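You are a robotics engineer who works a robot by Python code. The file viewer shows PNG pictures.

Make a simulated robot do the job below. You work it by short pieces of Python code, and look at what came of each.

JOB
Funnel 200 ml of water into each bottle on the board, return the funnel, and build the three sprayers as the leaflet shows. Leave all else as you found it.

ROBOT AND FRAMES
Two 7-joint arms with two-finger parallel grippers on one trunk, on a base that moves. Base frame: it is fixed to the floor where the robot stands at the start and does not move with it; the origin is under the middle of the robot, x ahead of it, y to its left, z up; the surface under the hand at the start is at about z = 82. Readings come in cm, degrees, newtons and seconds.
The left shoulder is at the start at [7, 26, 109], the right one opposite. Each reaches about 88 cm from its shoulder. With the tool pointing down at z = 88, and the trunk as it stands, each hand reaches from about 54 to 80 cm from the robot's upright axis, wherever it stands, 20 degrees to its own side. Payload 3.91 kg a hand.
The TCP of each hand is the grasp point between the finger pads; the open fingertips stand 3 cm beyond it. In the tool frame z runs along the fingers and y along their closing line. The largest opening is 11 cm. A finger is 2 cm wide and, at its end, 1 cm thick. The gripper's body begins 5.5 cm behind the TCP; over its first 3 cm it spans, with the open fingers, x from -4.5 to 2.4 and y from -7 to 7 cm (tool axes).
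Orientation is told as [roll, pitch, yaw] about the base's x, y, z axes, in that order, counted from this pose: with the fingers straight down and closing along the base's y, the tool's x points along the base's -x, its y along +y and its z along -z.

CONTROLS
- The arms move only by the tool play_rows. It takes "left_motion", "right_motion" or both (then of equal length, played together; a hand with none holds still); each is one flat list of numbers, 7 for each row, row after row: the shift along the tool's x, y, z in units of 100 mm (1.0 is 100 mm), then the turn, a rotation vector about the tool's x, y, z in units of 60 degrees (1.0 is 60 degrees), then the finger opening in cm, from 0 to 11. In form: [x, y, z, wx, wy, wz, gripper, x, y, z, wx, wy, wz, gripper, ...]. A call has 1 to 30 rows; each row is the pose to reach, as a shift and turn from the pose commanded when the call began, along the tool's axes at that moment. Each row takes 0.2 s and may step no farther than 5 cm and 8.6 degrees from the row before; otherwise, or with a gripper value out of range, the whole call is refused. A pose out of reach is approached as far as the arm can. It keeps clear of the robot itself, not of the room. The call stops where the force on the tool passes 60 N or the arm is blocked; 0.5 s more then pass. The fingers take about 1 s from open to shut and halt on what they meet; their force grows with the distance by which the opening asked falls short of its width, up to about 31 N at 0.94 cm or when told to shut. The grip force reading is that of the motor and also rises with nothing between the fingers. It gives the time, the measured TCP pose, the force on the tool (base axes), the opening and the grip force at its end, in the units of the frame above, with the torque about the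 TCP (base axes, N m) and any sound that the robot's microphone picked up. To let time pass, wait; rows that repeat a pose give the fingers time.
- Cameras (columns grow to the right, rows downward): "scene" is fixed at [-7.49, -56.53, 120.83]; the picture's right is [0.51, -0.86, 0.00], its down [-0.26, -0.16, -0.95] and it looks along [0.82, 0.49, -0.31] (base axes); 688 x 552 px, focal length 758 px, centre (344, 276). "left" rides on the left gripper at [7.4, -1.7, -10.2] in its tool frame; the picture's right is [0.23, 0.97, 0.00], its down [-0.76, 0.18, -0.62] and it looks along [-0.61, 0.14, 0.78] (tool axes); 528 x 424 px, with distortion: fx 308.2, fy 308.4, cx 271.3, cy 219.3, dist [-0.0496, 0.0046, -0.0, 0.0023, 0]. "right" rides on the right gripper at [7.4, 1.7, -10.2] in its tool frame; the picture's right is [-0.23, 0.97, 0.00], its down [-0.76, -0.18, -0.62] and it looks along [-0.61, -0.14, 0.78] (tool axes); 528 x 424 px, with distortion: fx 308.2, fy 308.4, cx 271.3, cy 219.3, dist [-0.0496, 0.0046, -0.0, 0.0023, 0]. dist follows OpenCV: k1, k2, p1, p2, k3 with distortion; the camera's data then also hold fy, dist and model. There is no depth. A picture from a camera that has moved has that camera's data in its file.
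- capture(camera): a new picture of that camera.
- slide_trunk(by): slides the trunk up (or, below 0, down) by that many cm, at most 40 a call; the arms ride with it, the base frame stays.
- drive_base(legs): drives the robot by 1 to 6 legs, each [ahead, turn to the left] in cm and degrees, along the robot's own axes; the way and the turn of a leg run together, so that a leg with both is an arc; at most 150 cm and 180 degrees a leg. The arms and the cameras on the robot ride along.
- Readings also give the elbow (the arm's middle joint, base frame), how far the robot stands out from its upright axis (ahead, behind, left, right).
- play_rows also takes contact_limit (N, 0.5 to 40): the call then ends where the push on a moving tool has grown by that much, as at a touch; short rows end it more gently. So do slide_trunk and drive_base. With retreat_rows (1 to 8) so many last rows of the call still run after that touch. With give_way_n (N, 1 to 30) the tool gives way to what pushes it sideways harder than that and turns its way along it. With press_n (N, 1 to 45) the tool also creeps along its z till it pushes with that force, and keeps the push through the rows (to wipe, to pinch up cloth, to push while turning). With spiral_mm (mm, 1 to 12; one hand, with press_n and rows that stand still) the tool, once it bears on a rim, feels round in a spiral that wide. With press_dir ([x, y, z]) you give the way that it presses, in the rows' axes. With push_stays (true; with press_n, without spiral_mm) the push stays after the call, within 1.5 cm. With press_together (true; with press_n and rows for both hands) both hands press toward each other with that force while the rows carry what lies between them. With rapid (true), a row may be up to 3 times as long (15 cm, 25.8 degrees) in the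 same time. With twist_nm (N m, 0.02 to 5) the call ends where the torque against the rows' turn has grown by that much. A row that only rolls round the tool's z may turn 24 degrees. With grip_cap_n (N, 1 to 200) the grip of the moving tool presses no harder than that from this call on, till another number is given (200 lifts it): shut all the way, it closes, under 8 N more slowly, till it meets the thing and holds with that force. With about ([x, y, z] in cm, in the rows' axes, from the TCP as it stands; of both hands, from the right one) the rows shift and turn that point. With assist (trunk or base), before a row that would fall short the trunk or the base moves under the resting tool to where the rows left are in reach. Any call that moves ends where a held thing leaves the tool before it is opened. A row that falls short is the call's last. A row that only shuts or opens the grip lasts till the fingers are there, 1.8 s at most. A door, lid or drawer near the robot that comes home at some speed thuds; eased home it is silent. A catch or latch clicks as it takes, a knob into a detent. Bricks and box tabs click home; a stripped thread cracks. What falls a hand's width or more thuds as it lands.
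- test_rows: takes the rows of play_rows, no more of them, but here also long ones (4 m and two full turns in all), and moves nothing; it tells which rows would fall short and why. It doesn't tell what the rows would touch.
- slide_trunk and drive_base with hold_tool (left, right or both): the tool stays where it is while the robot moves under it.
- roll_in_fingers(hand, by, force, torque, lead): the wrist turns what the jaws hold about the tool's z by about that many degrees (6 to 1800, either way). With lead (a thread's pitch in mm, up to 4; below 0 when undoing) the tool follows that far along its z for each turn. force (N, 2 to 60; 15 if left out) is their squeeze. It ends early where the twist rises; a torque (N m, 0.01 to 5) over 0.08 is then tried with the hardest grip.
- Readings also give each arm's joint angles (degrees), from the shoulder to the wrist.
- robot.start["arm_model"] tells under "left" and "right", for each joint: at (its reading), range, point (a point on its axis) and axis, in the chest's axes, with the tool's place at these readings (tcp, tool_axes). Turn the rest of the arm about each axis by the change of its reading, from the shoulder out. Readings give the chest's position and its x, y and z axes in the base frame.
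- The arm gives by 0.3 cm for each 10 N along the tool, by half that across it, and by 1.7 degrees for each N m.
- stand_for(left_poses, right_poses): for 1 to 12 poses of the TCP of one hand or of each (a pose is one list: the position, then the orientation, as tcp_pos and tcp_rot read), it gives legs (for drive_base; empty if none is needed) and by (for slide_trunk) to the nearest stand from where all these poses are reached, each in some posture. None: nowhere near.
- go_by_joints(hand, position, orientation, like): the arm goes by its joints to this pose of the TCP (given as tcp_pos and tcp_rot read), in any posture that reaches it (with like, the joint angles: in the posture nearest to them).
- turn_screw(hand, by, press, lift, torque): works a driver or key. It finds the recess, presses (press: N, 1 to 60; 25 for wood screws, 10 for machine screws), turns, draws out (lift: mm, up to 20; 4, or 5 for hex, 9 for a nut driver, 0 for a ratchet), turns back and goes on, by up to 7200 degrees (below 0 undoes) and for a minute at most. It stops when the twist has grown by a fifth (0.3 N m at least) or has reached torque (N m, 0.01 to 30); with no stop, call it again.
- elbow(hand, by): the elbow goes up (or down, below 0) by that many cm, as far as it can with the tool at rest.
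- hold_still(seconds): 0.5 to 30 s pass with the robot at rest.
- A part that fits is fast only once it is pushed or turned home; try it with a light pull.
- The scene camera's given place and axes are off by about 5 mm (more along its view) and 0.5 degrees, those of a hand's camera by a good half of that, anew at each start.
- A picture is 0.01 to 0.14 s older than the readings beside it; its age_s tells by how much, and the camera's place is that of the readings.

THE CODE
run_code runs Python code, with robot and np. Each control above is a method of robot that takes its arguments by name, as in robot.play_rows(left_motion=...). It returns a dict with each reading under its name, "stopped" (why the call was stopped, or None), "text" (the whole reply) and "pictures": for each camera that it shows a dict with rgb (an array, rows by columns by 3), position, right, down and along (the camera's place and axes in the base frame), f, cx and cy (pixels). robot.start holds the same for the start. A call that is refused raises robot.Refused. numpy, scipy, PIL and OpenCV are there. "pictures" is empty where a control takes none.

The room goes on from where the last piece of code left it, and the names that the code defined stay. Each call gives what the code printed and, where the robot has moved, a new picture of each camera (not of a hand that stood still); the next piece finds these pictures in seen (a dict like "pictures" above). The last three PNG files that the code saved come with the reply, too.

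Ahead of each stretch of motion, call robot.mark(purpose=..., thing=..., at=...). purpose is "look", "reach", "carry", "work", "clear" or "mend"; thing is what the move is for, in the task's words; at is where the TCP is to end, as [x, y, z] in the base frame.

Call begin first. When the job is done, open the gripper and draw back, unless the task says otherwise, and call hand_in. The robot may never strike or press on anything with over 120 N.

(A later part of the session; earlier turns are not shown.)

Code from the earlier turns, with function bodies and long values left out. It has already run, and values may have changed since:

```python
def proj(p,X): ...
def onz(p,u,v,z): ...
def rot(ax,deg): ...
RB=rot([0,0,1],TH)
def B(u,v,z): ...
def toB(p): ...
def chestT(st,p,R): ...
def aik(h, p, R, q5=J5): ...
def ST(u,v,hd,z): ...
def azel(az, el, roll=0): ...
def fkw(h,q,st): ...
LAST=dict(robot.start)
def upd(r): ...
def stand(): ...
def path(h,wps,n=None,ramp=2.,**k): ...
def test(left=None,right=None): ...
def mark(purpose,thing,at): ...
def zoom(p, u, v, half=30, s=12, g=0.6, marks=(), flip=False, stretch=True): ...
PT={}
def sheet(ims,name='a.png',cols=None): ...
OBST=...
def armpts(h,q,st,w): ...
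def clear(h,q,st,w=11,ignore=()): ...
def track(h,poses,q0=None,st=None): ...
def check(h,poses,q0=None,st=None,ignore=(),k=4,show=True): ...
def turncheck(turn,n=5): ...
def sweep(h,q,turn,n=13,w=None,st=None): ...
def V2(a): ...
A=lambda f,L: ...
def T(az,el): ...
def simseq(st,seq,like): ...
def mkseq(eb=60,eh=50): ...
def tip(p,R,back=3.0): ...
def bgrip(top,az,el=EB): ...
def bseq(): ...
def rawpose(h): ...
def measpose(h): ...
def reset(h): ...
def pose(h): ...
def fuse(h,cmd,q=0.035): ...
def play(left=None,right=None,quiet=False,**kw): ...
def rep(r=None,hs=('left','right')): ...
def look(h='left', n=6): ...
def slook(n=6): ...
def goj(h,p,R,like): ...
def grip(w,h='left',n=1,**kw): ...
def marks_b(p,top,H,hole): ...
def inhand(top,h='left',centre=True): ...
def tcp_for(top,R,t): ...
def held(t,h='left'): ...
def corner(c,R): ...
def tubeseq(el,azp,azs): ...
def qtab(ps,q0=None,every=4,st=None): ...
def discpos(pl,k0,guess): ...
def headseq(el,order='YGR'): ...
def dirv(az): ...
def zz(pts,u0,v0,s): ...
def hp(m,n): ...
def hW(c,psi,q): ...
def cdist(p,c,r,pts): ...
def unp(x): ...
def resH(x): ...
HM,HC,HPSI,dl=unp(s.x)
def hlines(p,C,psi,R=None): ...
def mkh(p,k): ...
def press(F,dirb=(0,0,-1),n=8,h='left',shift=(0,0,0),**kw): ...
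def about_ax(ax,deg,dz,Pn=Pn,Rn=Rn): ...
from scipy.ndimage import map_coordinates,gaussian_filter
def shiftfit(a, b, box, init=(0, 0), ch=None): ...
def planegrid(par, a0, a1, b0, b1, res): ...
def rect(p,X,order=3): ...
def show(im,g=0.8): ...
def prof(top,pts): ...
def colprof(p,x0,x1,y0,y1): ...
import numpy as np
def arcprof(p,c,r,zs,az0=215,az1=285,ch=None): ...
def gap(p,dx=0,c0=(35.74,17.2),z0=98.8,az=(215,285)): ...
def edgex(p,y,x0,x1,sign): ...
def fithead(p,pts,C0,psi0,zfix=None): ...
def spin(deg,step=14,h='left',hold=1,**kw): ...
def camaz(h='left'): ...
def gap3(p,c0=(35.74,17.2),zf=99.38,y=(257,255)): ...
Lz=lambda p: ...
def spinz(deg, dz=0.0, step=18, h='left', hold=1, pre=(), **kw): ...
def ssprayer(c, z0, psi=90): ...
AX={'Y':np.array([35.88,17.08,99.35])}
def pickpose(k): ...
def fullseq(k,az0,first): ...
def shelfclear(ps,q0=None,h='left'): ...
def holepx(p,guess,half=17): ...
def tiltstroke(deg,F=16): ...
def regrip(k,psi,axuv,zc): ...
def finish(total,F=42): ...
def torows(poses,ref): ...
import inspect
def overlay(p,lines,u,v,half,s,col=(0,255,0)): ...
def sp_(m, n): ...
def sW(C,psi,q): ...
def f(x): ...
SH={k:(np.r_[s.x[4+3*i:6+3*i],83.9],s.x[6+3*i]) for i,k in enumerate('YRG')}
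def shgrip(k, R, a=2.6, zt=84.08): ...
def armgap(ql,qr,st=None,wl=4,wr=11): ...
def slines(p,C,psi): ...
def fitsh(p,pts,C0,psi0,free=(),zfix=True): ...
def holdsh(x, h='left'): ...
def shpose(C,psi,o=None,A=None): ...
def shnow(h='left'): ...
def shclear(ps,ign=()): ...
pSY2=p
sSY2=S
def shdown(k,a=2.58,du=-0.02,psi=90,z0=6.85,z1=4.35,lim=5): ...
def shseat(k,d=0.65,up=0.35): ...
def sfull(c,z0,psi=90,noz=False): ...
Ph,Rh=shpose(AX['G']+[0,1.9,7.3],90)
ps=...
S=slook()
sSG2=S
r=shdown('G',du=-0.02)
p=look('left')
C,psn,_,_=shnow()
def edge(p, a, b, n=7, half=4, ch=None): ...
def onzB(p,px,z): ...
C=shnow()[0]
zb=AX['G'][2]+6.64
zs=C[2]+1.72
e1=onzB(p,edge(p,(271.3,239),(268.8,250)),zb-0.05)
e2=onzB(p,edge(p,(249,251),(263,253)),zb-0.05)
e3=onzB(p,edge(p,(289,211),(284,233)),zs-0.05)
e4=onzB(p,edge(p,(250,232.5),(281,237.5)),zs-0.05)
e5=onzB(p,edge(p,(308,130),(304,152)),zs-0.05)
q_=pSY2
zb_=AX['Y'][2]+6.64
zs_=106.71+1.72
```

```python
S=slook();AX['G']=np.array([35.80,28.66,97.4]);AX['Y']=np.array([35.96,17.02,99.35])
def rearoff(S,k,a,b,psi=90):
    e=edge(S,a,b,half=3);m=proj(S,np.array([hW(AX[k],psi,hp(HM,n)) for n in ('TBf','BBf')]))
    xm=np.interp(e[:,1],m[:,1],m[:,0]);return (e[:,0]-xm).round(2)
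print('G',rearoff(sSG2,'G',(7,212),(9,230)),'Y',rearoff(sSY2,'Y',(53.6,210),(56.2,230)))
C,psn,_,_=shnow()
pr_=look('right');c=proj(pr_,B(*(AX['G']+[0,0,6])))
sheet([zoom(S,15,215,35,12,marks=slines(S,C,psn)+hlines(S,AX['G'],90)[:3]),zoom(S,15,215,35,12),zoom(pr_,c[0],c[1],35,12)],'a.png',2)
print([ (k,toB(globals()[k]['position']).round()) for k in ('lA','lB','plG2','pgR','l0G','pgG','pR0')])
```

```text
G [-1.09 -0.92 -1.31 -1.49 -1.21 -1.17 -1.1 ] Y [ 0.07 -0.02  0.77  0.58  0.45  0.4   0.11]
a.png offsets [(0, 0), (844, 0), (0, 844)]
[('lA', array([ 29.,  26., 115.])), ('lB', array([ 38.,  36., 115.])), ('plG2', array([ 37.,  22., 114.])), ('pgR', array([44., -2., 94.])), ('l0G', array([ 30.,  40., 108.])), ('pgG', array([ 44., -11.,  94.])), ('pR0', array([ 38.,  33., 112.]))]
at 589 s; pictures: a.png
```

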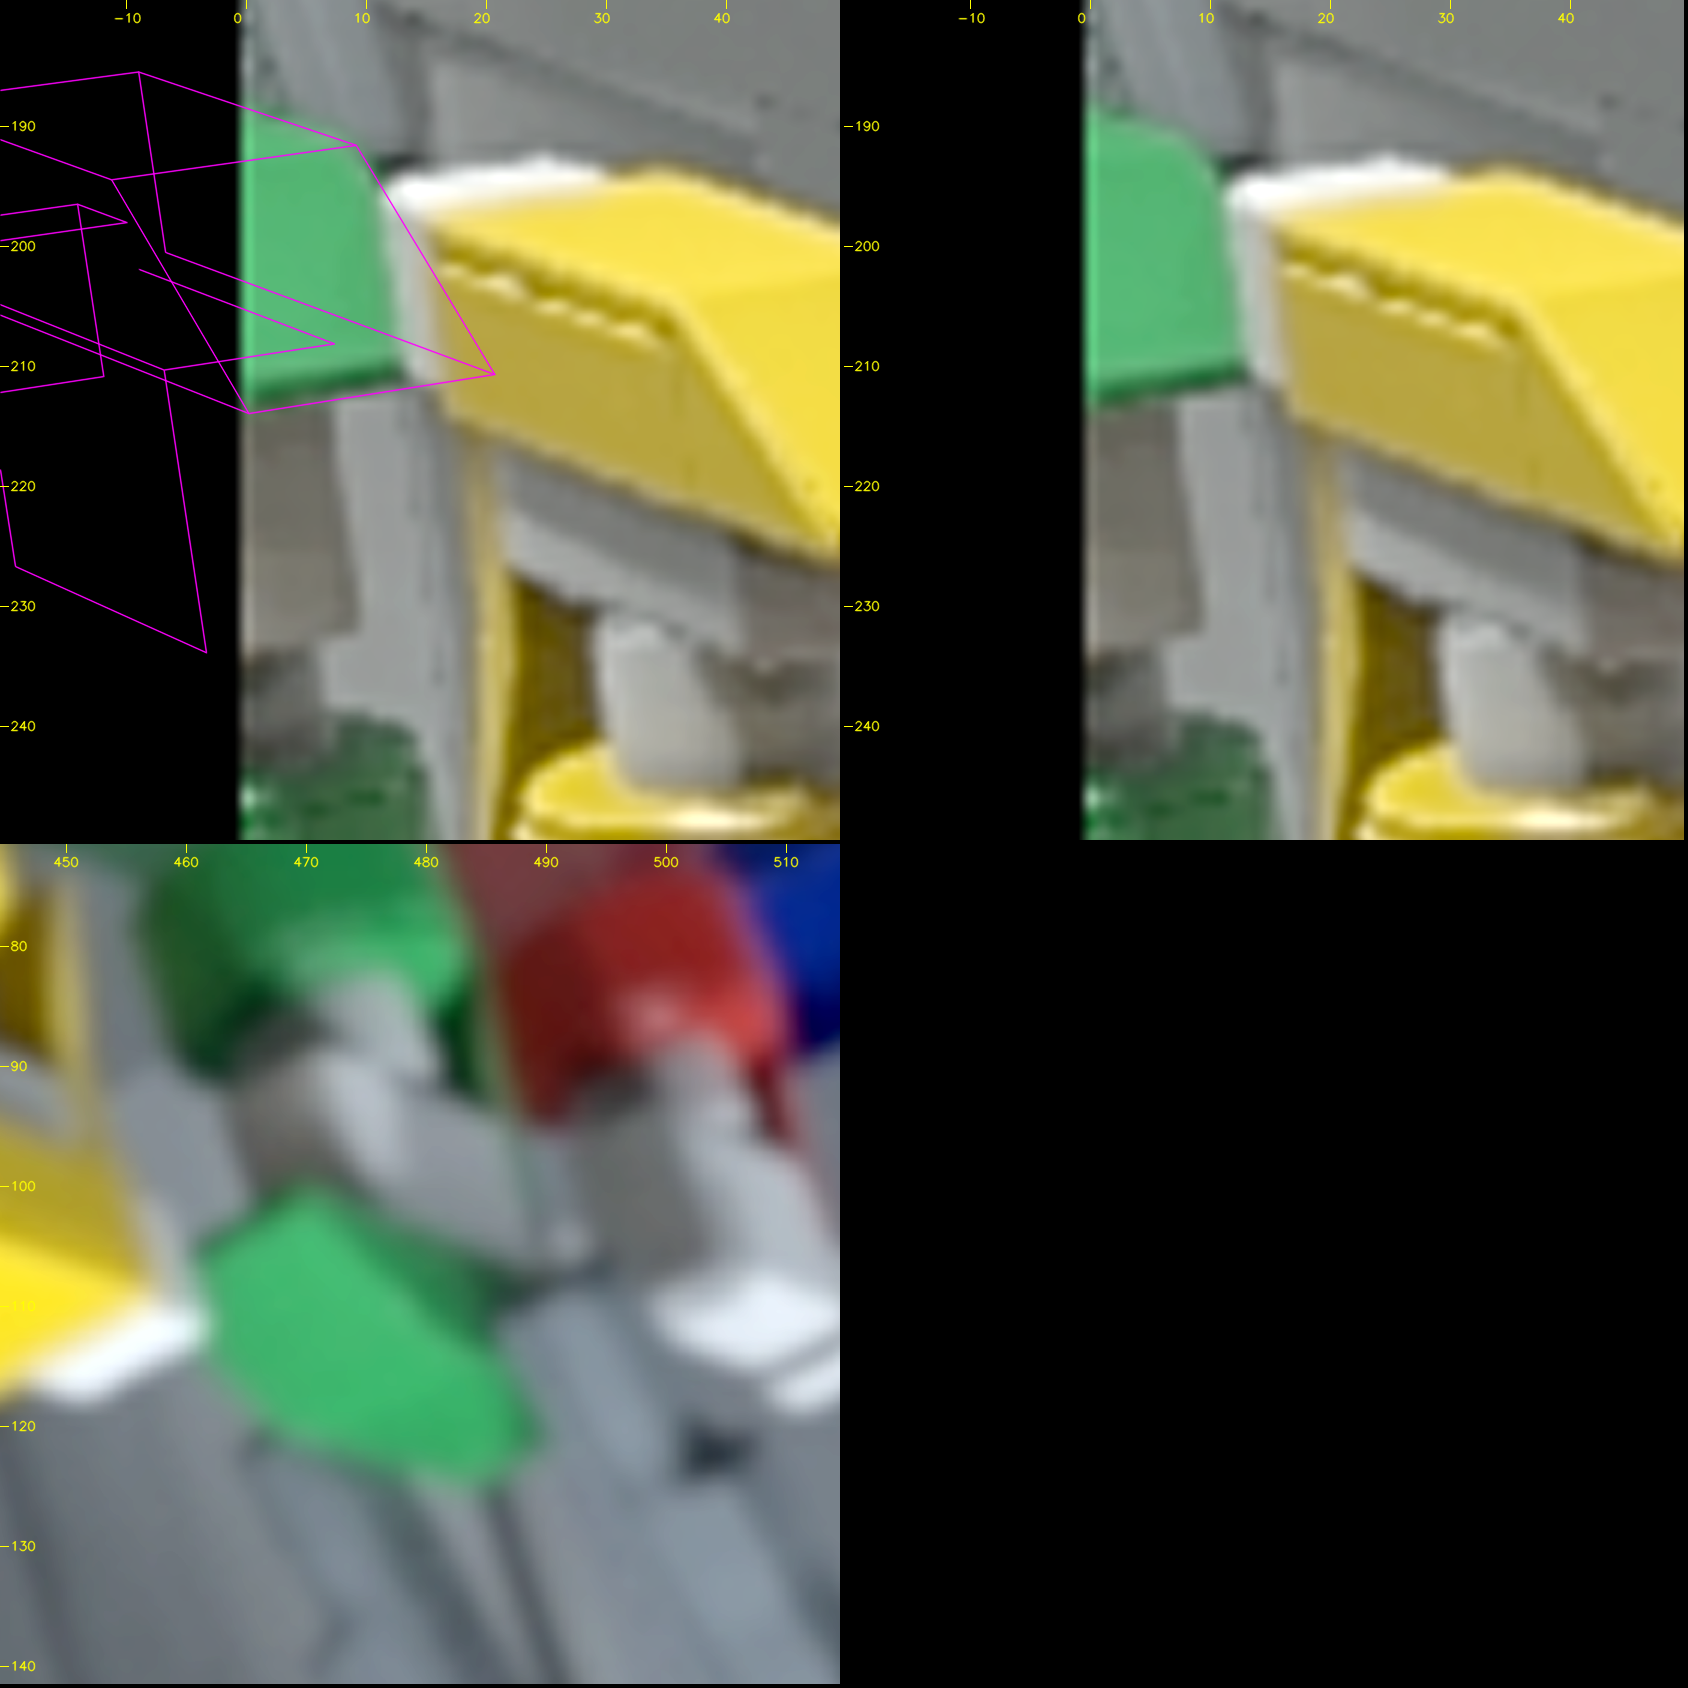

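```python
AX['G']=np.array([35.71,28.66,97.4]);PSI={'Y':90.,'G':88.5,'R':90.}
r=shdown('G',a=2.53,du=0.0,psi=88.5,z0=6.5,lim=6)
if 'snap' in r['text']: Pb,Rb=shseat('G')
p=look('left');C,psn,_,_=shnow()
sheet([zoom(p,262,240,30,16,marks=slines(p,C,psn))],'a.png')
```

```text
t 591.8 stopped: stopped in row 10 (left hand): the force on the tool changed by as much as was asked; the commanded pose now lies on the row's line, as far along as the tool got
  > heard: snap
  left P [ 35.68  29.59 105.78] z [-0.02 -0.47 -0.88] F [ 0.3 -0.2  0.5] T [0.   0.07 0.05] w 2.1 30.8 q [  99.   85. -122.  111.  -51.   15. -141.]
  stand [-12.33  -5.16 139.32] hd -14.9
(array([ 35.67,  31.14, 102.28]), np.float64(88.27660446694132), np.float64(-0.08792944988137787), np.float64(-0.0006021618040684457)) bottom above collar 4.88
['heard: snap']
t 593.0 stopped: None
  left P [ 35.68  29.59 105.13] z [-0.02 -0.47 -0.88] F [ 0.2  1.5 16.1] T [ 0.14  0.18 -0.01] w 2.1 30.6 q [  99.   84. -122.  110.  -51.   15. -141.]
  stand [-12.38  -5.18 139.5 ] hd -14.9
  pressed: meas z -0.010285025605782039
t 594.7 stopped: None
  left P [ 35.73  29.63 106.07] z [-0.01 -0.47 -0.88] F [ 0.7 -0.4 -2.7] T [ 0.05  0.01 -0.03] w 2.1 30.8 q [  99.   85. -121.  111.  -52.   15. -141.]
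  stand [-12.23  -5.1  139.43] hd -14.9
  pulled: meas z 0.2804753254241632 [-0.01, 0.14, -2.66]
at 597 s; pictures: scene, left, a.png
```

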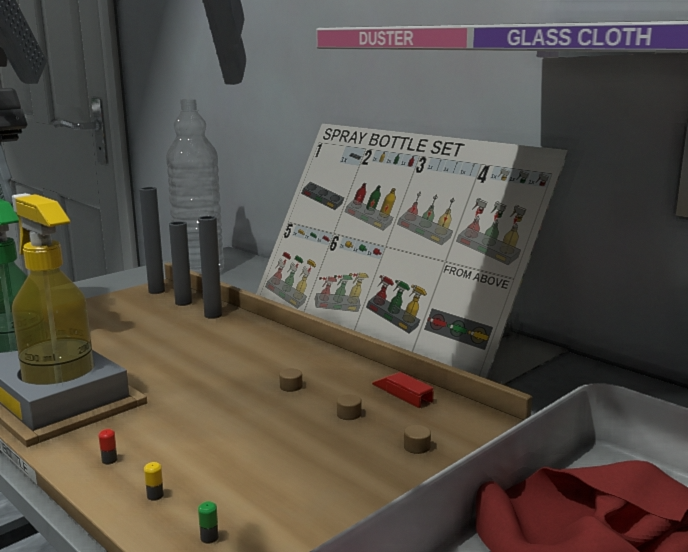

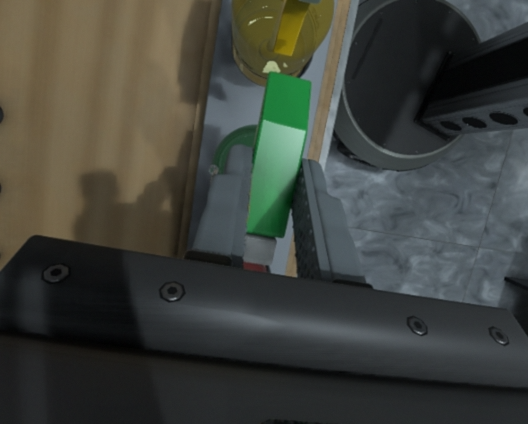

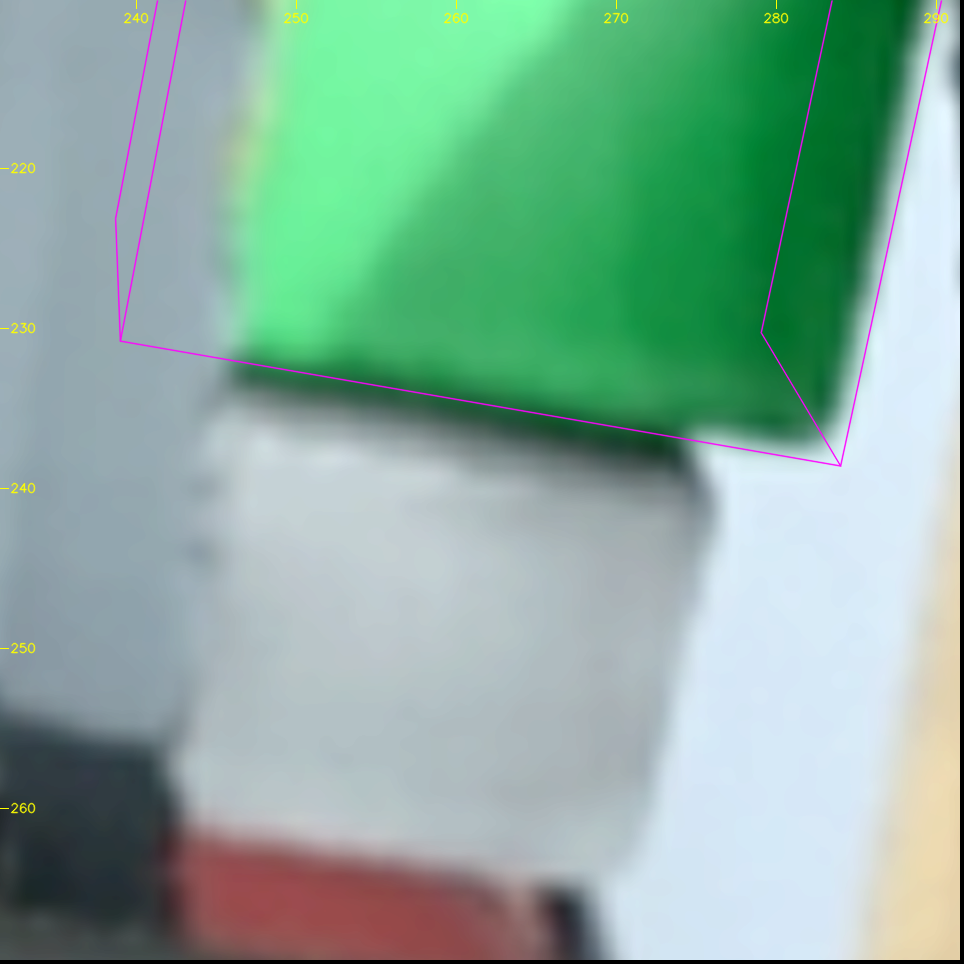

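```python
mark('clear','green shroud',Pb)
r=play(left=[(B(*(Pb+[0,0,0.1])),Rb,0.),(B(*(Pb-[0,0,0.05])),Rb,0.),(B(*(Pb-[0,0,0.05])),Rb,4.)],quiet=True);rep(r,('left',))
OBST['headG']=sfull(AX['G'][:2],AX['G'][2],88.5);PSI['G']=88.4
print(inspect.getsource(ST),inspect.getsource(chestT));print(stand(),toB([*stand()[:2],0]))
for k in ('table','wall','stand','tray','board'):
    try: print(k,[c.cell_contents for c in OBST[k].__closure__])
    except Exception as e: print(k,e)
print(r['text'])
```

```text
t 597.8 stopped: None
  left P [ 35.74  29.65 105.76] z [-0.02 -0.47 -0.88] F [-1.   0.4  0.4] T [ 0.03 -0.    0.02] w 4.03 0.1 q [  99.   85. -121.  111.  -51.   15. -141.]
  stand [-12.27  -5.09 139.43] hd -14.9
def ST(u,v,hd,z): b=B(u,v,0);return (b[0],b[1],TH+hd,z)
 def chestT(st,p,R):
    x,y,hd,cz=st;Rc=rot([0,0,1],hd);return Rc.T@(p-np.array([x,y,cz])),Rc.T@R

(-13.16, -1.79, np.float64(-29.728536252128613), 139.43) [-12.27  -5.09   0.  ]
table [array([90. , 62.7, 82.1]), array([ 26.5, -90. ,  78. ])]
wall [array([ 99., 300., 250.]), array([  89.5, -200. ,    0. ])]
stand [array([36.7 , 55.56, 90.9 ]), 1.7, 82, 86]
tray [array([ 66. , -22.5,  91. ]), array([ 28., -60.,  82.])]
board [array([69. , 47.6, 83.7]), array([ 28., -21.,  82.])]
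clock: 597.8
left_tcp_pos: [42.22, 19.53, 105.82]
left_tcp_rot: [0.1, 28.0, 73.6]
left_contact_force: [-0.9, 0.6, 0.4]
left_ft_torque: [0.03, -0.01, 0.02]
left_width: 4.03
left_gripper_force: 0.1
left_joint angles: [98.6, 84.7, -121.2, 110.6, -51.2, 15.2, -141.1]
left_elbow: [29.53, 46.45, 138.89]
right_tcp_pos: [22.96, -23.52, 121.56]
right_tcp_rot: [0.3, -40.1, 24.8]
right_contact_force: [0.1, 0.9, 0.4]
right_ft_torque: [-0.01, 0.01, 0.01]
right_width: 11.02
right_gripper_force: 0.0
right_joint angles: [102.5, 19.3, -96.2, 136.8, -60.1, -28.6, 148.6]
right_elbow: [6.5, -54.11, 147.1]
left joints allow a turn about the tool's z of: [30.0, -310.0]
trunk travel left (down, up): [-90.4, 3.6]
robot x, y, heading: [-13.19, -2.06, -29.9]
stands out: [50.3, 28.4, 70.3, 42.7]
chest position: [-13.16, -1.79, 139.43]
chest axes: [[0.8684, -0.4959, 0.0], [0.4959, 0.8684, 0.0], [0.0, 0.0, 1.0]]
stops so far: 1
at 598 s; pictures: scene, left
```

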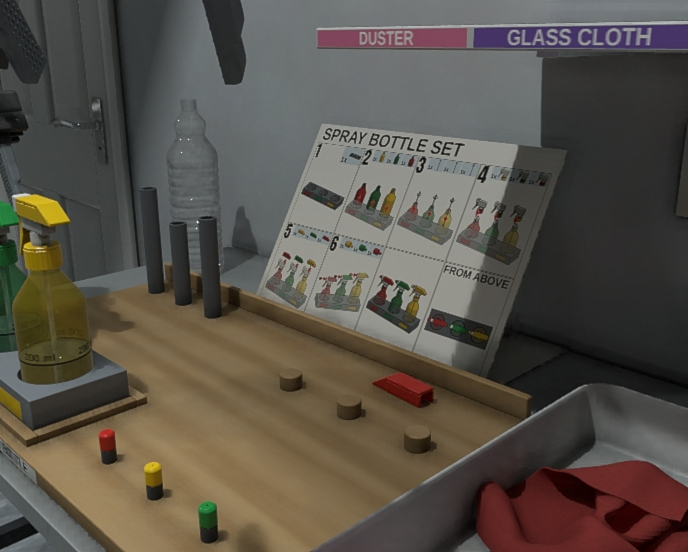

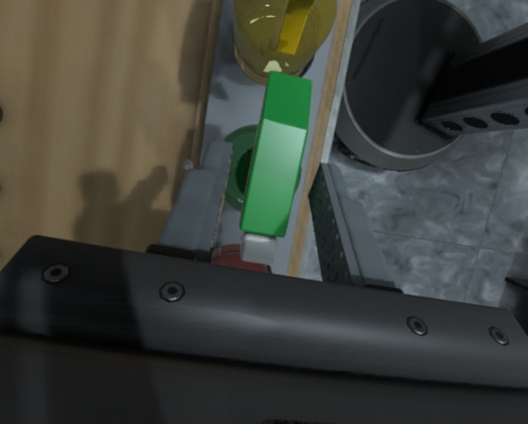

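```python
import time
NZ={'R':np.array(PT['nozR']),'Y':np.array(PT['nozY']),'G':np.array(PT['nozG'])};print(NZ)
def nzgrip(k,az,el=45,zc=85.45):
    R=azel(az,el);z=RB.T@R[:,2];x=RB.T@R[:,0];c=np.r_[NZ[k][:2],zc]+0.15*dirv(az)   # lowest fingertip corner
    return c-3*z+1.0*x,R
def nzins(k,out=0.,el=45,roll=0):
    R=T(PSI[k]-180,el);R=rot(RB@dirv(PSI[k]),roll)@R;z=RB.T@R[:,2];x=RB.T@R[:,0];c=AX[k]+(3.92+0.2+out)*dirv(PSI[k])+[0,0,5.75-0.15]
    return c-3*z+1.0*x,R
def holdp(k,el=62,a=-0.3):
    R=azel(PSI[k],el);z=RB.T@R[:,2];c=AX[k]+a*dirv(PSI[k])+[0,0,5.0];return c-3*z,R
def best(h,st,P,R,cond=None):
    q,mg=aik(h,*chestT(st,B(*P),R))
    if len(q) and cond is not None: m=cond(q);q,mg=q[m],mg[m]
    if not len(q): return -1,None
    i=mg.argmax();return mg[i],q[i]
fam=lambda q:(q[:,2]<-40)&(q[:,0]>0)
t0=time.time();res=[]
for u in (-14,-9,-5):
  for v in (-5,3,10,17,24):
    for hd in (-15,0,15,30):
      for z in (125,133,141):
        st=ST(u,v,hd,z)
        li=min(best('left',st,*nzins(k,o),fam)[0] for k in 'YR' for o in (0,))
        if li<5: continue
        rh=min(best('right',st,*holdp(k),fam)[0] for k in 'YR')
        if rh<5: continue
        lp=[max((best('left',st,*nzgrip(k,az),fam)[0],az) for az in (-60,-40,-20,0)) for k in 'GR']
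        rs=[max(best('right',ST(u,v,hd,zz_),shgrip('R',azel(-94.5,el)),azel(-94.5,el))[0] for zz_ in (112,122)) for el in (90,75,62)]
        res.append((min(li,rh,lp[0][0],lp[1][0]),u,v,hd,z,round(li),round(rh),[(round(a),b) for a,b in lp],np.round(rs)))
print(time.time()-t0,len(res))
for r_ in sorted(res,key=lambda a:-a[0])[:40]: print(r_[1:])
```

```text
{'R': array([33.9 ,  2.81, 86.83]), 'Y': array([33.93, -5.19, 86.84]), 'G': array([ 33.95, -13.18,  86.82])}
4.3618481159210205 73
(-5, -5, 30, 125, 13, 12, [(13, -60), (35, -60)], array([23., 14.,  7.]))
(-5, -5, 30, 133, 12, 12, [(16, -40), (36, -40)], array([23., 14.,  7.]))
(-9, -5, 30, 125, 12, 14, [(11, -60), (32, -60)], array([22., 14., 13.]))
(-9, -5, 30, 133, 8, 13, [(12, -40), (32, -40)], array([22., 14., 13.]))
(-5, -5, 30, 141, 8, 11, [(15, -40), (35, -40)], array([23., 14.,  7.]))
(-5, 17, 0, 133, 18, 10, [(8, -60), (33, -60)], array([19., 17., 18.]))
(-9, 17, 0, 133, 26, 10, [(7, -60), (32, -60)], array([24., 22., 13.]))
(-5, 17, 0, 125, 13, 10, [(7, -60), (30, -60)], array([19., 17., 18.]))
(-9, 17, 0, 125, 22, 10, [(7, -60), (31, -60)], array([24., 22., 13.]))
(-5, 10, 15, 133, 32, 14, [(6, -60), (30, -60)], array([22., 14.,  6.]))
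(-9, 3, 15, 125, 30, 6, [(14, -60), (36, -60)], array([20., 14., 14.]))
(-14, 17, 0, 125, 33, 9, [(6, -60), (31, -60)], array([-1, -1, -1]))
(-5, 3, 15, 125, 29, 6, [(14, -60), (29, -60)], array([22., 13.,  2.]))
(-9, 3, 15, 133, 33, 6, [(15, -60), (37, -60)], array([20., 14., 14.]))
(-5, 3, 15, 133, 33, 5, [(17, -60), (39, -60)], array([22., 13.,  2.]))
(-5, 17, 0, 141, 26, 10, [(5, -60), (31, -60)], array([19., 17., 18.]))
(-5, 3, 30, 133, 31, 9, [(5, -40), (26, -40)], array([22., 14., 11.]))
(-14, 17, 0, 133, 37, 8, [(5, -60), (31, -60)], array([-1, -1, -1]))
(-5, 10, 15, 125, 28, 11, [(5, -60), (28, -60)], array([22., 14.,  6.]))
(-5, 10, 15, 141, 38, 17, [(4, -60), (29, -60)], array([22., 14.,  6.]))
(-9, 10, 15, 133, 38, 18, [(4, -60), (28, -60)], array([21., 14., 13.]))
(-5, 3, 30, 141, 30, 16, [(4, -40), (25, -40)], array([22., 14., 11.]))
(-9, 10, 15, 125, 36, 18, [(3, -60), (27, -60)], array([21., 14., 13.]))
(-9, 17, 0, 141, 33, 10, [(3, -60), (30, -60)], array([24., 22., 13.]))
(-5, 3, 30, 125, 30, 6, [(3, -40), (24, -60)], array([22., 14., 11.]))
(-9, 3, 30, 133, 26, 15, [(1, -40), (22, -40)], array([23., 18., 15.]))
(-14, 10, 15, 125, 35, 18, [(1, -60), (25, -60)], array([24., 21., 19.]))
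(-9, 10, 15, 141, 40, 17, [(1, -60), (26, -60)], array([21., 14., 13.]))
(-9, 3, 30, 125, 27, 12, [(0, -60), (22, -60)], array([23., 18., 15.]))
(-14, 3, 30, 125, 13, 21, [(-1, 0), (18, -60)], array([22., 23., 21.]))
(-14, 3, 30, 133, 11, 23, [(-1, 0), (18, -40)], array([22., 23., 21.]))
(-14, 10, 15, 133, 36, 18, [(-1, 0), (25, -60)], array([24., 21., 19.]))
(-14, 10, 15, 141, 38, 17, [(-1, 0), (22, -60)], array([24., 21., 19.]))
(-14, 10, 30, 125, 25, 13, [(-1, 0), (9, -60)], array([23., 27., 25.]))
(-14, 10, 30, 133, 23, 16, [(-1, 0), (9, -40)], array([23., 27., 25.]))
(-14, 10, 30, 141, 18, 22, [(-1, 0), (6, -40)], array([23., 27., 25.]))
(-14, 17, 0, 141, 43, 7, [(-1, 0), (28, -60)], array([-1, -1, -1]))
(-14, 17, 15, 125, 39, 22, [(-1, 0), (15, -60)], array([24., 22., 20.]))
(-14, 17, 15, 133, 39, 24, [(-1, 0), (14, -60)], array([24., 22., 20.]))
(-14, 17, 15, 141, 37, 28, [(-1, 0), (11, -60)], array([24., 22., 20.]))
at 598 s; pictures: none, as the robot has not moved
```

```python
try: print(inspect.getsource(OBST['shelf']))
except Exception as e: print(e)
print([c.cell_contents for c in (OBST['shelf'].__closure__ or [])])
def post2(h,st,P,R,w=4,ignore=(),mmin=6,n=8):
    q,mg=aik(h,*chestT(st,B(*P),R));rows=[]
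    for qq,m in zip(q,mg):
        if m>mmin and all(np.abs(qq-r[0]).max()>22 for r in rows): rows.append((qq,m))
    out=[]
    for qq,m in rows:
        c=clear(h,qq,st,w,ignore);kk=min(c,key=c.get);out.append((min(v for k,v in c.items() if k[1]=='shelf'),qq,m,kk,c[kk]))
    for s,qq,m,kk,ck in sorted(out,key=lambda a:-a[0])[:n]:
        print('  ',qq.round(),'m%.0f'%m,'elbow',toB(fkw(h,qq,st)[2][3]).round(),'shelf %.1f'%s,kk,'%.1f'%ck)
for z in (114,122,130):
  for el in (90,75):
    st=ST(-8,0,23,z);R=azel(-94.5,el);print(z,el);post2('right',st,shgrip('R',R),R,ignore=('board','table','shR','rail'),n=5)
```

```text
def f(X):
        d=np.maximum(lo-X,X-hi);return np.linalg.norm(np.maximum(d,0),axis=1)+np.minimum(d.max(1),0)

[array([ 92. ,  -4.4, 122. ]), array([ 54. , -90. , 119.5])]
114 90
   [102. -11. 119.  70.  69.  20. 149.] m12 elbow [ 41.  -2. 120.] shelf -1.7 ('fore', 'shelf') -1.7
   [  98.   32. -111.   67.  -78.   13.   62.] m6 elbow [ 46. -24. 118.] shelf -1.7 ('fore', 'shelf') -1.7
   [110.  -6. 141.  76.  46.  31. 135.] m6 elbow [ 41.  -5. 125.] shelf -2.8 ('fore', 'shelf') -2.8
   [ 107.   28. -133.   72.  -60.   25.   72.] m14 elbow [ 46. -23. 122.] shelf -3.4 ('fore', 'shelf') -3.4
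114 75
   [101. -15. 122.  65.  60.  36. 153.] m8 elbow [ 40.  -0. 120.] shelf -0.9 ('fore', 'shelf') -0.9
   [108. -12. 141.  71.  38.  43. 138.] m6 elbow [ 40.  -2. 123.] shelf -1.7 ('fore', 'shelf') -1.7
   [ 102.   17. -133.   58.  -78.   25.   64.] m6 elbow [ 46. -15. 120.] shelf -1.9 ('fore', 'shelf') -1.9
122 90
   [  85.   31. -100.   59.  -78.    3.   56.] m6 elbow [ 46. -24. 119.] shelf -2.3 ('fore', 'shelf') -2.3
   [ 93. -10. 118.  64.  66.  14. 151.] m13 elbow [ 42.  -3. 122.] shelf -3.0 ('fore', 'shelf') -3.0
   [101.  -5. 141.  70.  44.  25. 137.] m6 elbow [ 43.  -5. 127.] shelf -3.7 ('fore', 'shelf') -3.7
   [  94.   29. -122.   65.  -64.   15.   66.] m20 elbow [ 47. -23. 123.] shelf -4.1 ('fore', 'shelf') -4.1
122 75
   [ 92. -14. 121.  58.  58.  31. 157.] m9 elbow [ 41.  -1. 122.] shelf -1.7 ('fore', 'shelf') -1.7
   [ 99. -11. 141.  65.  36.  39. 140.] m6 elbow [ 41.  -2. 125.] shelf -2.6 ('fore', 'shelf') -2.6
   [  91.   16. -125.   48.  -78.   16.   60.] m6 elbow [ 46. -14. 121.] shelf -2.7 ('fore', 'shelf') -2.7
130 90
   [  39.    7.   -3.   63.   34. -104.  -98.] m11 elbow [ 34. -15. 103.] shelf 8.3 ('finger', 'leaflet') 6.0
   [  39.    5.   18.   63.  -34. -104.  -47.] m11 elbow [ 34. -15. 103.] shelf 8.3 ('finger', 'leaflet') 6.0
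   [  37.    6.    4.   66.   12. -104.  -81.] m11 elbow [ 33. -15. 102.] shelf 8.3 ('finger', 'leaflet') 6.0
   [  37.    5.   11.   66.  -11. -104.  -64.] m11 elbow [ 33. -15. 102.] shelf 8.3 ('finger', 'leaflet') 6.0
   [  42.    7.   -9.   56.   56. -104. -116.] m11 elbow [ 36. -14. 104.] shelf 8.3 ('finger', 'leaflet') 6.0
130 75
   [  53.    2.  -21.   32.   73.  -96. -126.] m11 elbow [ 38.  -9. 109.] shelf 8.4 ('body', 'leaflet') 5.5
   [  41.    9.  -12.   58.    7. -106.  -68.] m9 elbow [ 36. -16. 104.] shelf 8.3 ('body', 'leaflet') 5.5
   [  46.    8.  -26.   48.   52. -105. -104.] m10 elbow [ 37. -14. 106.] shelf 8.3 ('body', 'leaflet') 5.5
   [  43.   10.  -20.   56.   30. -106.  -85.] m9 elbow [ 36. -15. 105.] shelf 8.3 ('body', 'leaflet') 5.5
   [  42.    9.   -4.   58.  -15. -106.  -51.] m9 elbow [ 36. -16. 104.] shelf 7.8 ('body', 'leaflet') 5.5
at 598 s; pictures: none, as the robot has not moved
```

```python
for stn in [(-12.3,-5.1,-30,125),(-12.3,-5.1,-40,132),(-6,-6.8,-15,125),(-6,-6.8,-15,135),(-6,-6.8,-25,135)]:
  for el in (90,80,70):
    st=ST(*stn);R=T(-94.5,el);print(stn,el);post2('left',st,shgrip('R',R),R,ignore=('board','table','shR','rail'),n=2)
```

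```text
(-12.3, -5.1, -30, 125) 90
   [  53.    8.   18.   44.  -53. -101.  -29.] m14 elbow [ 37.   4. 105.] shelf 8.4 ('elbow', 'headY') 0.1
   [  49.    6.   15.   53.  -30. -104.  -49.] m11 elbow [ 35.   3. 103.] shelf 8.4 ('elbow', 'headY') 1.0
(-12.3, -5.1, -30, 125) 80
   [ 59.  16.  14.  30. -78. -84.  -8.] m6 elbow [ 40.   7. 109.] shelf 8.5 ('elbow', 'headY') 0.1
   [  52.    8.   30.   45.  -60. -101.  -30.] m14 elbow [ 37.   4. 104.] shelf 8.4 ('elbow', 'headY') -0.2
(-12.3, -5.1, -30, 125) 70
   [ 55.  14.  33.  35. -78. -89. -17.] m6 elbow [ 39.   7. 106.] shelf 9.5 ('elbow', 'headY') -2.6
   [  51.    6.   44.   49.  -59. -101.  -39.] m14 elbow [ 36.   4. 103.] shelf 9.0 ('elbow', 'headY') 0.8
(-12.3, -5.1, -40, 132) 90
   [ 38.  14.  26.  56. -40. -99. -44.] m16 elbow [ 36.   2. 105.] shelf 7.8 ('elbow', 'headY') 1.4
   [  36.   13.   15.   62.    6. -100.  -80.] m15 elbow [ 34.   2. 104.] shelf 7.7 ('elbow', 'headY') 2.1
(-12.3, -5.1, -40, 132) 80
   [ 44.  23.  26.  40. -78. -83. -11.] m6 elbow [ 40.   6. 109.] shelf 8.5 ('elbow', 'headY') 0.7
   [ 41.  15.  39.  52. -60. -96. -33.] m19 elbow [ 37.   3. 106.] shelf 8.3 ('elbow', 'headY') 0.9
(-12.3, -5.1, -40, 132) 70
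   [ 42.  21.  41.  42. -78. -84. -20.] m6 elbow [ 39.   6. 108.] shelf 9.4 ('elbow', 'headY') -1.0
   [ 41.  13.  53.  53. -60. -96. -43.] m19 elbow [ 36.   2. 106.] shelf 9.0 ('elbow', 'headY') 1.7
(-6, -6.8, -15, 125) 90
   [  52.   -6.    6.   46.  -46. -101.  -33.] m14 elbow [ 37.   5. 104.] shelf 8.4 ('elbow', 'headY') -0.9
   [  49.   -7.    1.   53.  -23. -103.  -53.] m12 elbow [ 36.   4. 103.] shelf 8.3 ('elbow', 'headY') -0.2
(-6, -6.8, -15, 125) 80
   [ 61.   2.  -1.  28. -78. -78.  -3.] m6 elbow [ 41.   9. 110.] shelf 8.6 ('upper', 'headY') 0.8
   [ 53.  -5.  18.  44. -62. -99. -26.] m16 elbow [ 38.   6. 105.] shelf 8.4 ('elbow', 'headY') -1.7
(-6, -6.8, -15, 125) 70
   [ 56.  -0.  20.  35. -78. -87. -13.] m6 elbow [ 40.   9. 106.] shelf 9.5 ('elbow', 'headY') -2.7
   [  51.   -8.   32.   48.  -60. -100.  -36.] m15 elbow [ 37.   5. 103.] shelf 9.1 ('elbow', 'headY') -0.6
(-6, -6.8, -15, 135) 90
   [ 49.  -7.  -6.  34.   6. -83. -76.] m16 elbow [ 35.   4. 113.] shelf 5.5 ('elbow', 'headY') 4.3
   [ 50.  -5.  -7.  32. -16. -82. -55.] m18 elbow [ 36.   5. 113.] shelf 5.4 ('elbow', 'headY') 4.0
(-6, -6.8, -15, 135) 80
   [ 49.  -3.   4.  34. -32. -80. -49.] m20 elbow [ 36.   7. 112.] shelf 7.4 ('elbow', 'headY') 1.9
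   [ 46.  -6.   6.  41.  -9. -84. -71.] m17 elbow [ 35.   5. 111.] shelf 6.8 ('elbow', 'headY') 1.5
(-6, -6.8, -15, 135) 70
   [ 49.  -1.  13.  32. -42. -76. -47.] m22 elbow [ 37.   9. 112.] shelf 8.9 ('elbow', 'headY') 0.8
   [ 59.   4.  -8.  13. -54. -53. -29.] m11 elbow [ 41.  10. 118.] shelf 8.9 ('body', 'leaflet') 5.7
(-6, -6.8, -25, 135) 90
   [ 40.   4.   7.  52. -36. -93. -41.] m22 elbow [ 37.   5. 108.] shelf 7.0 ('elbow', 'headY') -0.2
   [ 37.   1.   0.  57.   8. -94. -79.] m21 elbow [ 35.   4. 107.] shelf 7.0 ('elbow', 'headY') 0.8
(-6, -6.8, -25, 135) 80
   [ 41.   5.  18.  49. -56. -88. -31.] m27 elbow [ 37.   6. 108.] shelf 8.4 ('elbow', 'headY') -0.9
   [ 37.   1.  20.  57. -33. -92. -53.] m23 elbow [ 35.   4. 107.] shelf 8.2 ('elbow', 'headY') -0.4
(-6, -6.8, -25, 135) 70
   [ 47.  17.  -5.  37. -76. -54.  -4.] m8 elbow [ 42.  11. 112.] shelf 9.6 ('upper', 'headY') 2.2
   [ 43.  10.  18.  41. -71. -74. -19.] m13 elbow [ 39.   9. 110.] shelf 9.4 ('elbow', 'headY') -0.5
at 598 s; pictures: none, as the robot has not moved
```

```python
KEEP=['shelf','headY','headG','botY','leaflet','tube3','tray','nozR','nozY','nozG']
def clear2(h,q,st,w=4,keys=KEEP):
    X,r,nm=armpts(h,q,st,w);best_=(99,None)
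    for k in keys:
        d=OBST[k](X)-r;i=d.argmin()
        if d[i]<best_[0]: best_=(d[i],nm[i],k)
    return best_
def bestc(h,st,P,R,cond,mmin=7,worst=False):
    q,mg=aik(h,*chestT(st,B(*P),R))
    if not len(q): return None
    m=cond(q)&(mg>mmin);q,mg=q[m],mg[m]
    if not len(q): return None
    idx=np.unique(np.linspace(0,len(q)-1,7).round().astype(int));o=[(clear2(h,q[i],st),q[i],mg[i]) for i in idx]
    return max(o,key=lambda a:a[0][0]),min(a[0][0] for a in o)
t0=time.time();res=[]
for (u,v) in ((-12.3,-5.1),(-8,-6.3),(-4.5,-7.2)):
  for hd in (-15,-25,-35):
    for z in (118,126,133,139):
      for el in (90,80,70,60):
        R=T(-94.5,el);b=bestc('left',ST(u,v,hd,z),shgrip('R',R),R,lambda q:(q[:,2]<-60)&(q[:,0]>0))
        if b: res.append((b[0][0][0],u,hd,z,el,b[0][0][1:],b[0][1].round(),round(b[0][2]),round(b[1],1)))
print(time.time()-t0)
for r_ in sorted(res,key=lambda a:-a[0])[:25]: print('%.1f'%r_[0],*r_[1:])
```

```text
3.9124772548675537
5.3 -4.5 -35 126 60 ('body', 'leaflet') [ 61.  59. -75.  84. -54.   5.  51.] 30 5.0
5.3 -4.5 -35 118 60 ('body', 'leaflet') [  97.   61. -117.   94.  -41.   15.   67.] 30 0.4
5.3 -8 -35 118 60 ('body', 'leaflet') [  96.   57. -117.   85.  -41.   20.   64.] 30 -0.5
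5.3 -12.3 -35 118 60 ('body', 'leaflet') [ 104.   47. -140.   74.  -23.   32.   73.] 7 -0.6
5.3 -8 -35 126 60 ('body', 'leaflet') [ 64.  54. -76.  73. -57.   9.  46.] 27 4.3
5.3 -4.5 -35 133 60 ('body', 'leaflet') [ 47.  52. -60.  73. -56.   1.  38.] 28 5.3
5.3 -12.3 -35 139 60 ('body', 'leaflet') [  70.   34. -140.   40.    2.   38.   79.] 7 3.8
5.3 -12.3 -35 126 60 ('body', 'leaflet') [  92.   44. -140.   66.  -14.   31.   73.] 7 2.7
5.3 -12.3 -35 133 60 ('body', 'leaflet') [  81.   40. -140.   55.   -6.   33.   75.] 7 5.3
5.3 -8 -35 133 60 ('body', 'leaflet') [ 57.  49. -76.  63. -52.  10.  39.] 32 5.3
5.3 -8 -35 139 60 ('body', 'leaflet') [  74.   40. -140.   59.   -0.   26.   75.] 7 5.3
5.3 -4.5 -35 139 60 ('body', 'leaflet') [ 56.  50. -91.  66. -35.  13.  46.] 49 5.3
5.3 -4.5 -25 118 60 ('body', 'leaflet') [  95.   44. -118.   84.  -39.   19.   67.] 29 -1.2
5.3 -12.3 -25 118 60 ('body', 'leaflet') [  99.   30. -140.   61.  -18.   39.   76.] 7 0.4
5.3 -8 -25 118 60 ('body', 'leaflet') [ 103.   35. -140.   76.  -20.   30.   77.] 7 -0.9
5.3 -12.3 -25 133 60 ('body', 'leaflet') [  77.   22. -140.   36.   -6.   44.   77.] 7 4.7
5.3 -4.5 -25 126 60 ('body', 'leaflet') [ 66.  42. -76.  71. -60.   6.  45.] 24 3.1
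5.3 -8 -25 139 60 ('body', 'leaflet') [  72.   24. -140.   43.   -2.   35.   76.] 7 4.6
5.3 -12.3 -25 126 60 ('body', 'leaflet') [  88.   27. -140.   52.  -12.   39.   76.] 7 4.2
5.3 -8 -25 126 60 ('body', 'leaflet') [  92.   32. -140.   68.  -14.   29.   75.] 7 2.5
5.3 -8 -25 133 60 ('body', 'leaflet') [  82.   29. -140.   58.   -8.   30.   75.] 7 4.8
5.3 -4.5 -25 139 60 ('body', 'leaflet') [  76.   28. -140.   58.   -4.   25.   74.] 7 5.2
5.3 -4.5 -25 133 60 ('body', 'leaflet') [  85.   33. -140.   69.   -8.   22.   74.] 7 4.9
5.2 -4.5 -15 139 60 ('body', 'leaflet') [  72.   12. -140.   39.   -6.   37.   74.] 7 4.3
5.2 -4.5 -15 118 60 ('body', 'leaflet') [ 102.   22. -140.   74.  -16.   31.   80.] 7 -0.8
at 598 s; pictures: none, as the robot has not moved
```

```python
def placeR(el):
    R=azel(-94.5,el);P=shgrip('R',R);Rz=rot([0,0,1],90+94.5);return AX['R']+[0,2.55,4.9]+RB.T@Rz@RB@(P-SH['R'][0]),Rz@R
t0=time.time();res=[]
for u in (-13,-10,-7):
  for v in (-4,0,4,8,12):
    for hd in (10,17,24,31):
      for z in (128,135,141):
        st=ST(u,v,hd,z)
        rh=min(best('right',st,*holdp(k,75),fam)[0] for k in 'YR')
        if rh<6: continue
        li=min(best('left',st,*nzins(k,0),fam)[0] for k in 'YR')
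        if li<8: continue
        lp=max((best('left',st,*nzgrip('G',az),fam)[0],az) for az in (-70,-55,-40))
        pr=best('left',st,*placeR(68),fam)[0]
        res.append((min(li,rh,lp[0],pr),u,v,hd,z,'ins',round(li),'hold',round(rh),'pickG',round(lp[0]),lp[1],'place',round(pr)))
print(time.time()-t0,len(res))
for r_ in sorted(res,key=lambda a:-a[0])[:25]: print(*r_[1:])
```

```text
2.2981960773468018 70
-7 0 31 135 ins 21 hold 12 pickG 7 -40 place 16
-7 4 24 135 ins 33 hold 9 pickG 7 -55 place 16
-7 8 17 135 ins 37 hold 6 pickG 6 -55 place 15
-7 8 17 128 ins 35 hold 7 pickG 6 -70 place 16
-7 4 24 128 ins 32 hold 9 pickG 6 -55 place 16
-7 0 31 128 ins 24 hold 12 pickG 6 -55 place 16
-7 0 31 141 ins 15 hold 11 pickG 6 -40 place 16
-7 4 24 141 ins 33 hold 8 pickG 5 -55 place 15
-10 8 17 128 ins 35 hold 7 pickG 4 -70 place 16
-10 8 17 135 ins 36 hold 6 pickG 4 -55 place 15
-10 4 24 135 ins 31 hold 9 pickG 4 -55 place 15
-10 4 24 128 ins 30 hold 10 pickG 4 -55 place 16
-10 0 31 135 ins 11 hold 12 pickG 4 -40 place 15
-10 0 31 128 ins 14 hold 13 pickG 3 -55 place 15
-13 4 24 128 ins 28 hold 9 pickG 2 -55 place 15
-10 4 24 141 ins 30 hold 8 pickG 2 -55 place 15
-7 4 31 135 ins 30 hold 16 pickG 1 -40 place 14
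-13 4 24 135 ins 27 hold 8 pickG 1 -55 place 15
-7 8 24 135 ins 36 hold 16 pickG 1 -55 place 16
-13 0 31 128 ins 9 hold 12 pickG 1 -40 place 12
-7 4 31 128 ins 30 hold 14 pickG 1 -40 place 14
-7 8 24 128 ins 35 hold 15 pickG 0 -55 place 17
-13 4 24 141 ins 20 hold 6 pickG -1 -40 place 15
-13 4 31 128 ins 17 hold 20 pickG -1 -40 place 9
-13 4 31 135 ins 13 hold 20 pickG -1 -40 place 9
at 598 s; pictures: none, as the robot has not moved
```

```python
def moved(P,R,st0,st1):
    # where a pose rides to when the stand changes
    p,Rc=chestT(st0,B(*P),R);Rz=rot([0,0,1],st1[2]);return toB(Rz@p+[st1[0],st1[1],st1[3]]),Rz@Rc
Pc=toB(pose('left')[0]);Rc_=pose('left')[1]
psA=path('left',[(Pc+[0,1.0,4.2],Rc_,4.),([41,30.5,114],azel(-82,64),4.)],w=7.5,v=3.2);qA=check('left',psA[1:],k=3)
for stn in [(-12.3,-5.1,-35,139.3),(-12.3,-5.1,-38,134),(-7,-7.5,-33,139.3),(-7,-7.5,-36,136)]:
  for el in (62,68):
    st1=ST(*stn);P1,R1=moved(toB(psA[-1][0]),psA[-1][1],stand(),st1)
    RR=azel(-94.5,el);PR=shgrip('R',RR);zR=RB.T@RR[:,2]
    ps=path('left',[([58,1,99],azel(-96,el-3),4.),(PR-4.5*zR,RR,4.2),(PR,RR,3.4)],start=(B(*P1),R1),w=7.5,v=3.2)
    print(stn,el,P1.round(),end='');check('left',ps,q0=qA,st=st1,k=4,ignore=('shR','board','table','rail'))
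```

```text
check left 5 rows margin 20 jump 6 end q [ 111.   83. -116.  108.  -64.   18. -130.] elbow [ 18.  52. 141.] | finger/headG 1.5@0, finger/headY 6.5@0, finger/botG 6.5@0
(-12.3, -5.1, -35, 139.3) 62 [ 50.  10. 114.] check left 13 rows margin 21 jump 10 end q [  67.   34. -120.   37.  -22.   36. -122.] elbow [ 43.  11. 125.] | cam/shelf 4.7@4, body/leaflet 4.8@12, body/pegY 4.8@12, w5/shelf 5.2@10
(-12.3, -5.1, -35, 139.3) 68 [ 50.  10. 114.] check left 13 rows margin 21 jump 10 end q [  68.   32. -121.   36.  -29.   33. -123.] elbow [ 44.   9. 125.] | w5/shelf 2.3@10, fore/shelf 2.3@10, cam/shelf 3.9@4, w6/shelf 4.7@8
(-12.3, -5.1, -38, 134) 62 [ 51.   7. 109.] check left 12 rows margin 21 jump 7 end q [  74.   46. -118.   55.  -26.   28. -122.] elbow [ 46.  15. 125.] | cam/shelf 4.4@3, body/leaflet 4.8@11, body/pegY 4.8@11, w5/shelf 5.4@9
(-12.3, -5.1, -38, 134) 68 [ 51.   7. 109.] check left 12 rows margin 21 jump 7 end q [  76.   44. -119.   55.  -33.   25. -122.] elbow [ 46.  13. 125.] | w5/shelf 2.5@9, fore/shelf 2.6@9, cam/shelf 3.8@3, w6/shelf 4.6@7
(-7, -7.5, -33, 139.3) 62 [ 55.  10. 114.] check left 13 rows margin 21 jump 7 end q [  69.   42. -120.   59.  -20.   23. -121.] elbow [ 49.  15. 127.] | cam/shelf 4.6@4, body/leaflet 4.8@12, body/pegY 4.8@12, w5/shelf 5.7@10
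(-7, -7.5, -33, 139.3) 68 [ 55.  10. 114.] check left 13 rows margin 21 jump 7 end q [  70.   40. -117.   59.  -29.   18. -123.] elbow [ 49.  13. 127.] | w5/shelf 2.7@10, fore/shelf 2.9@10, cam/shelf 3.8@4, w6/shelf 4.6@8
(-7, -7.5, -36, 136) 62 [ 56.   7. 111.] check left 11 rows margin 21 jump 8 end q [  74.   50. -121.   69.  -22.   19. -119.] elbow [ 50.  17. 127.] | cam/shelf 4.1@2, body/leaflet 4.8@10, body/pegY 4.8@10, w5/shelf 5.9@8
(-7, -7.5, -36, 136) 68 [ 56.   7. 111.] check left 12 rows margin 21 jump 6 end q [  75.   47. -121.   69.  -29.   16. -119.] elbow [ 51.  15. 128.] | w5/shelf 3.0@9, fore/shelf 3.2@9, cam/shelf 3.3@3, w6/shelf 4.5@7
at 598 s; pictures: none, as the robot has not moved
```

```python
sweep('left',qA,-23,w=4);sweep('right',np.array(LAST['right_joint angles']),-23,w=11)
mark('clear','green shroud',toB(psA[-1][0]))
play(left=psA);pLR=look('left')
if turncheck(-23,n=9)>3:
    mark('reach','red shroud',[51,7,114])
    r=robot.drive_base(legs=[[0,-23]]);upd(r);reset('left');reset('right');rep(r,('left','right'))
```

```text
sweep left finger/headG 7.0@0.0, finger/headY 7.6@0.2, cam/shelf 8.1@1.0
  sweep right finger/shelf 19.7@0.0, body/shelf 22.5@0.0, finger/tray 27.7@0.1
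  meas-cmd [ 0.05 -0.02 -0.05]
t 599.9 stopped: None
  left P [ 41.02  30.49 113.98] z [ 0.06 -0.43 -0.9 ] F [ 1.   0.3 -1. ] T [-0.02  0.03  0.  ] w 4.03 0.1 q [ 106.   83. -111.  108.  -65.   18. -130.]
  stand [-12.26  -5.09 139.43] hd -14.9
 turn clearance [(np.float64(7.0), ('finger', 'headG')), (np.float64(19.7), ('finger', 'shelf'))]
t 603.8 stopped: None
  left P [ 50.7    6.8  113.94] z [-0.11 -0.43 -0.9 ] F [1.  0.5 0.5] T [-0.01 -0.01  0.04] w 4.03 0.1 q [ 106.   83. -111.  108.  -65.   18. -130.]
  right P [ 20.29 -31.73 121.69] z [ 0.62  0.19 -0.77] F [-0.5  0.2 -0.4] T [ 0.01 -0.01 -0.01] w 11.02 0.0 q [102.  19. -96. 137. -60. -29. 149.]
  stand [-12.23  -5.06 139.43] hd -38.0
at 604 s; pictures: scene, right, left
```

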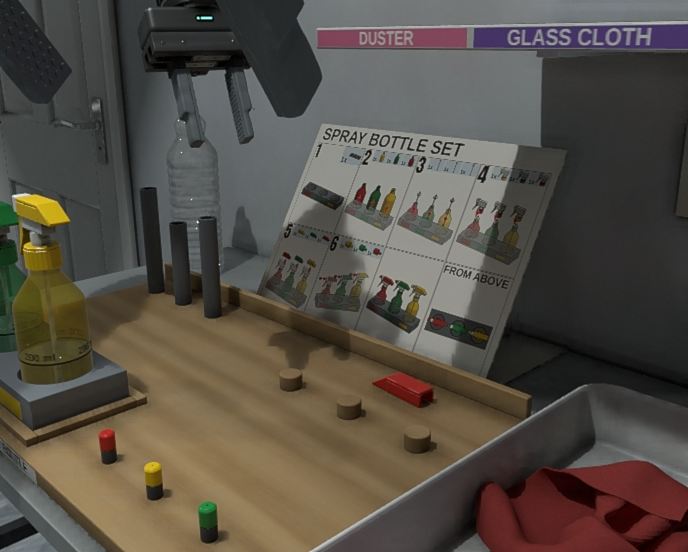

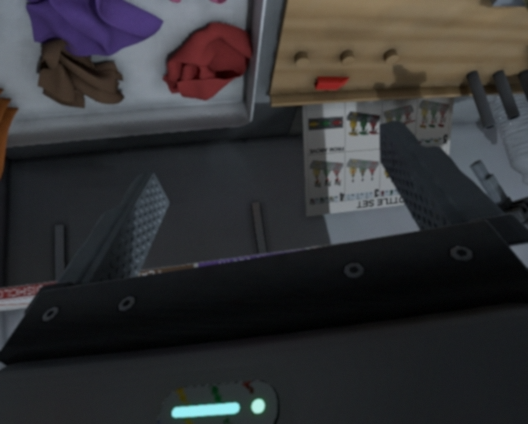

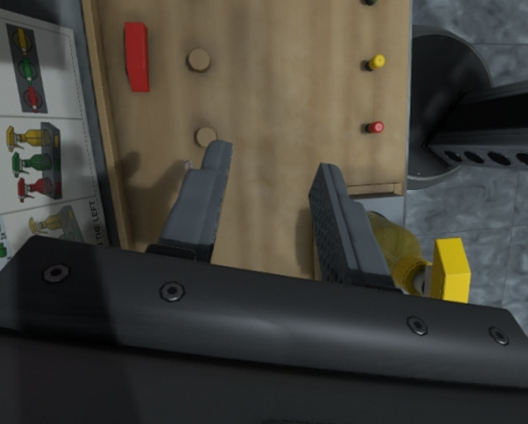

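```python
p=look('left');pT0=p
RR=azel(-94.5,62);PR=shgrip('R',RR,zt=84.12);zR=RB.T@RR[:,2]
ps=path('left',[([58,2,98.5],azel(-97,60),4.),(PR-4.5*zR,RR,4.2)],w=7.5,v=3.0)
q=check('left',ps,k=6);t=test(left=ps)
sc=min(clear2('left',qq,stand(),4,['shelf'])[0] for qq in track('left',ps));print(sc)
c=proj(p,sW(*SH['R'],[-3.5,0,1]));sheet([zoom(p,c[0],c[1],50,8,marks=slines(p,*SH['R']))],'b.png')
if 'every row' in t['text'] and sc>4:
    mark('reach','red shroud',PR);play(left=ps,contact_limit=None) if False else play(left=ps)
    p=look('left');pSR0=p
    c=proj(p,sW(*SH['R'],[-3.5,0,1]));print(c);sheet([zoom(p,275,130,80,6,marks=slines(p,*SH['R']))],'a.png')
    print(clear2('left',np.array(LAST['left_joint angles']),stand(),4))
```

```text
check left 12 rows margin 20 jump 8 end q [  71.   47. -116.   53.  -26.   29. -125.] elbow [ 46.  16. 129.] | finger/rail 1.8@11, finger/shR 2.7@11, cam/shelf 4.2@4, finger/board 4.4@11, w5/shelf 4.9@11, fore/shelf 5.3@11
test(12 rows): every row is in reach
4.228151428676658
  meas-cmd [ 0.04 -0.04  0.17]
t 611.5 stopped: None
  left P [63.62 -4.94 91.31] z [-0.04 -0.47 -0.88] F [-0.1 -0.   0.1] T [-0.03 -0.01  0.01] w 4.25 0.0 q [  72.   47. -116.   54.  -27.   29. -125.]
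  stand [-12.19  -5.16 139.5 ] hd -38.0
[268.11 152.05]
(np.float64(4.488786864549729), 'w5', 'shelf')
at 613 s; pictures: scene, left, b.png, a.png
```

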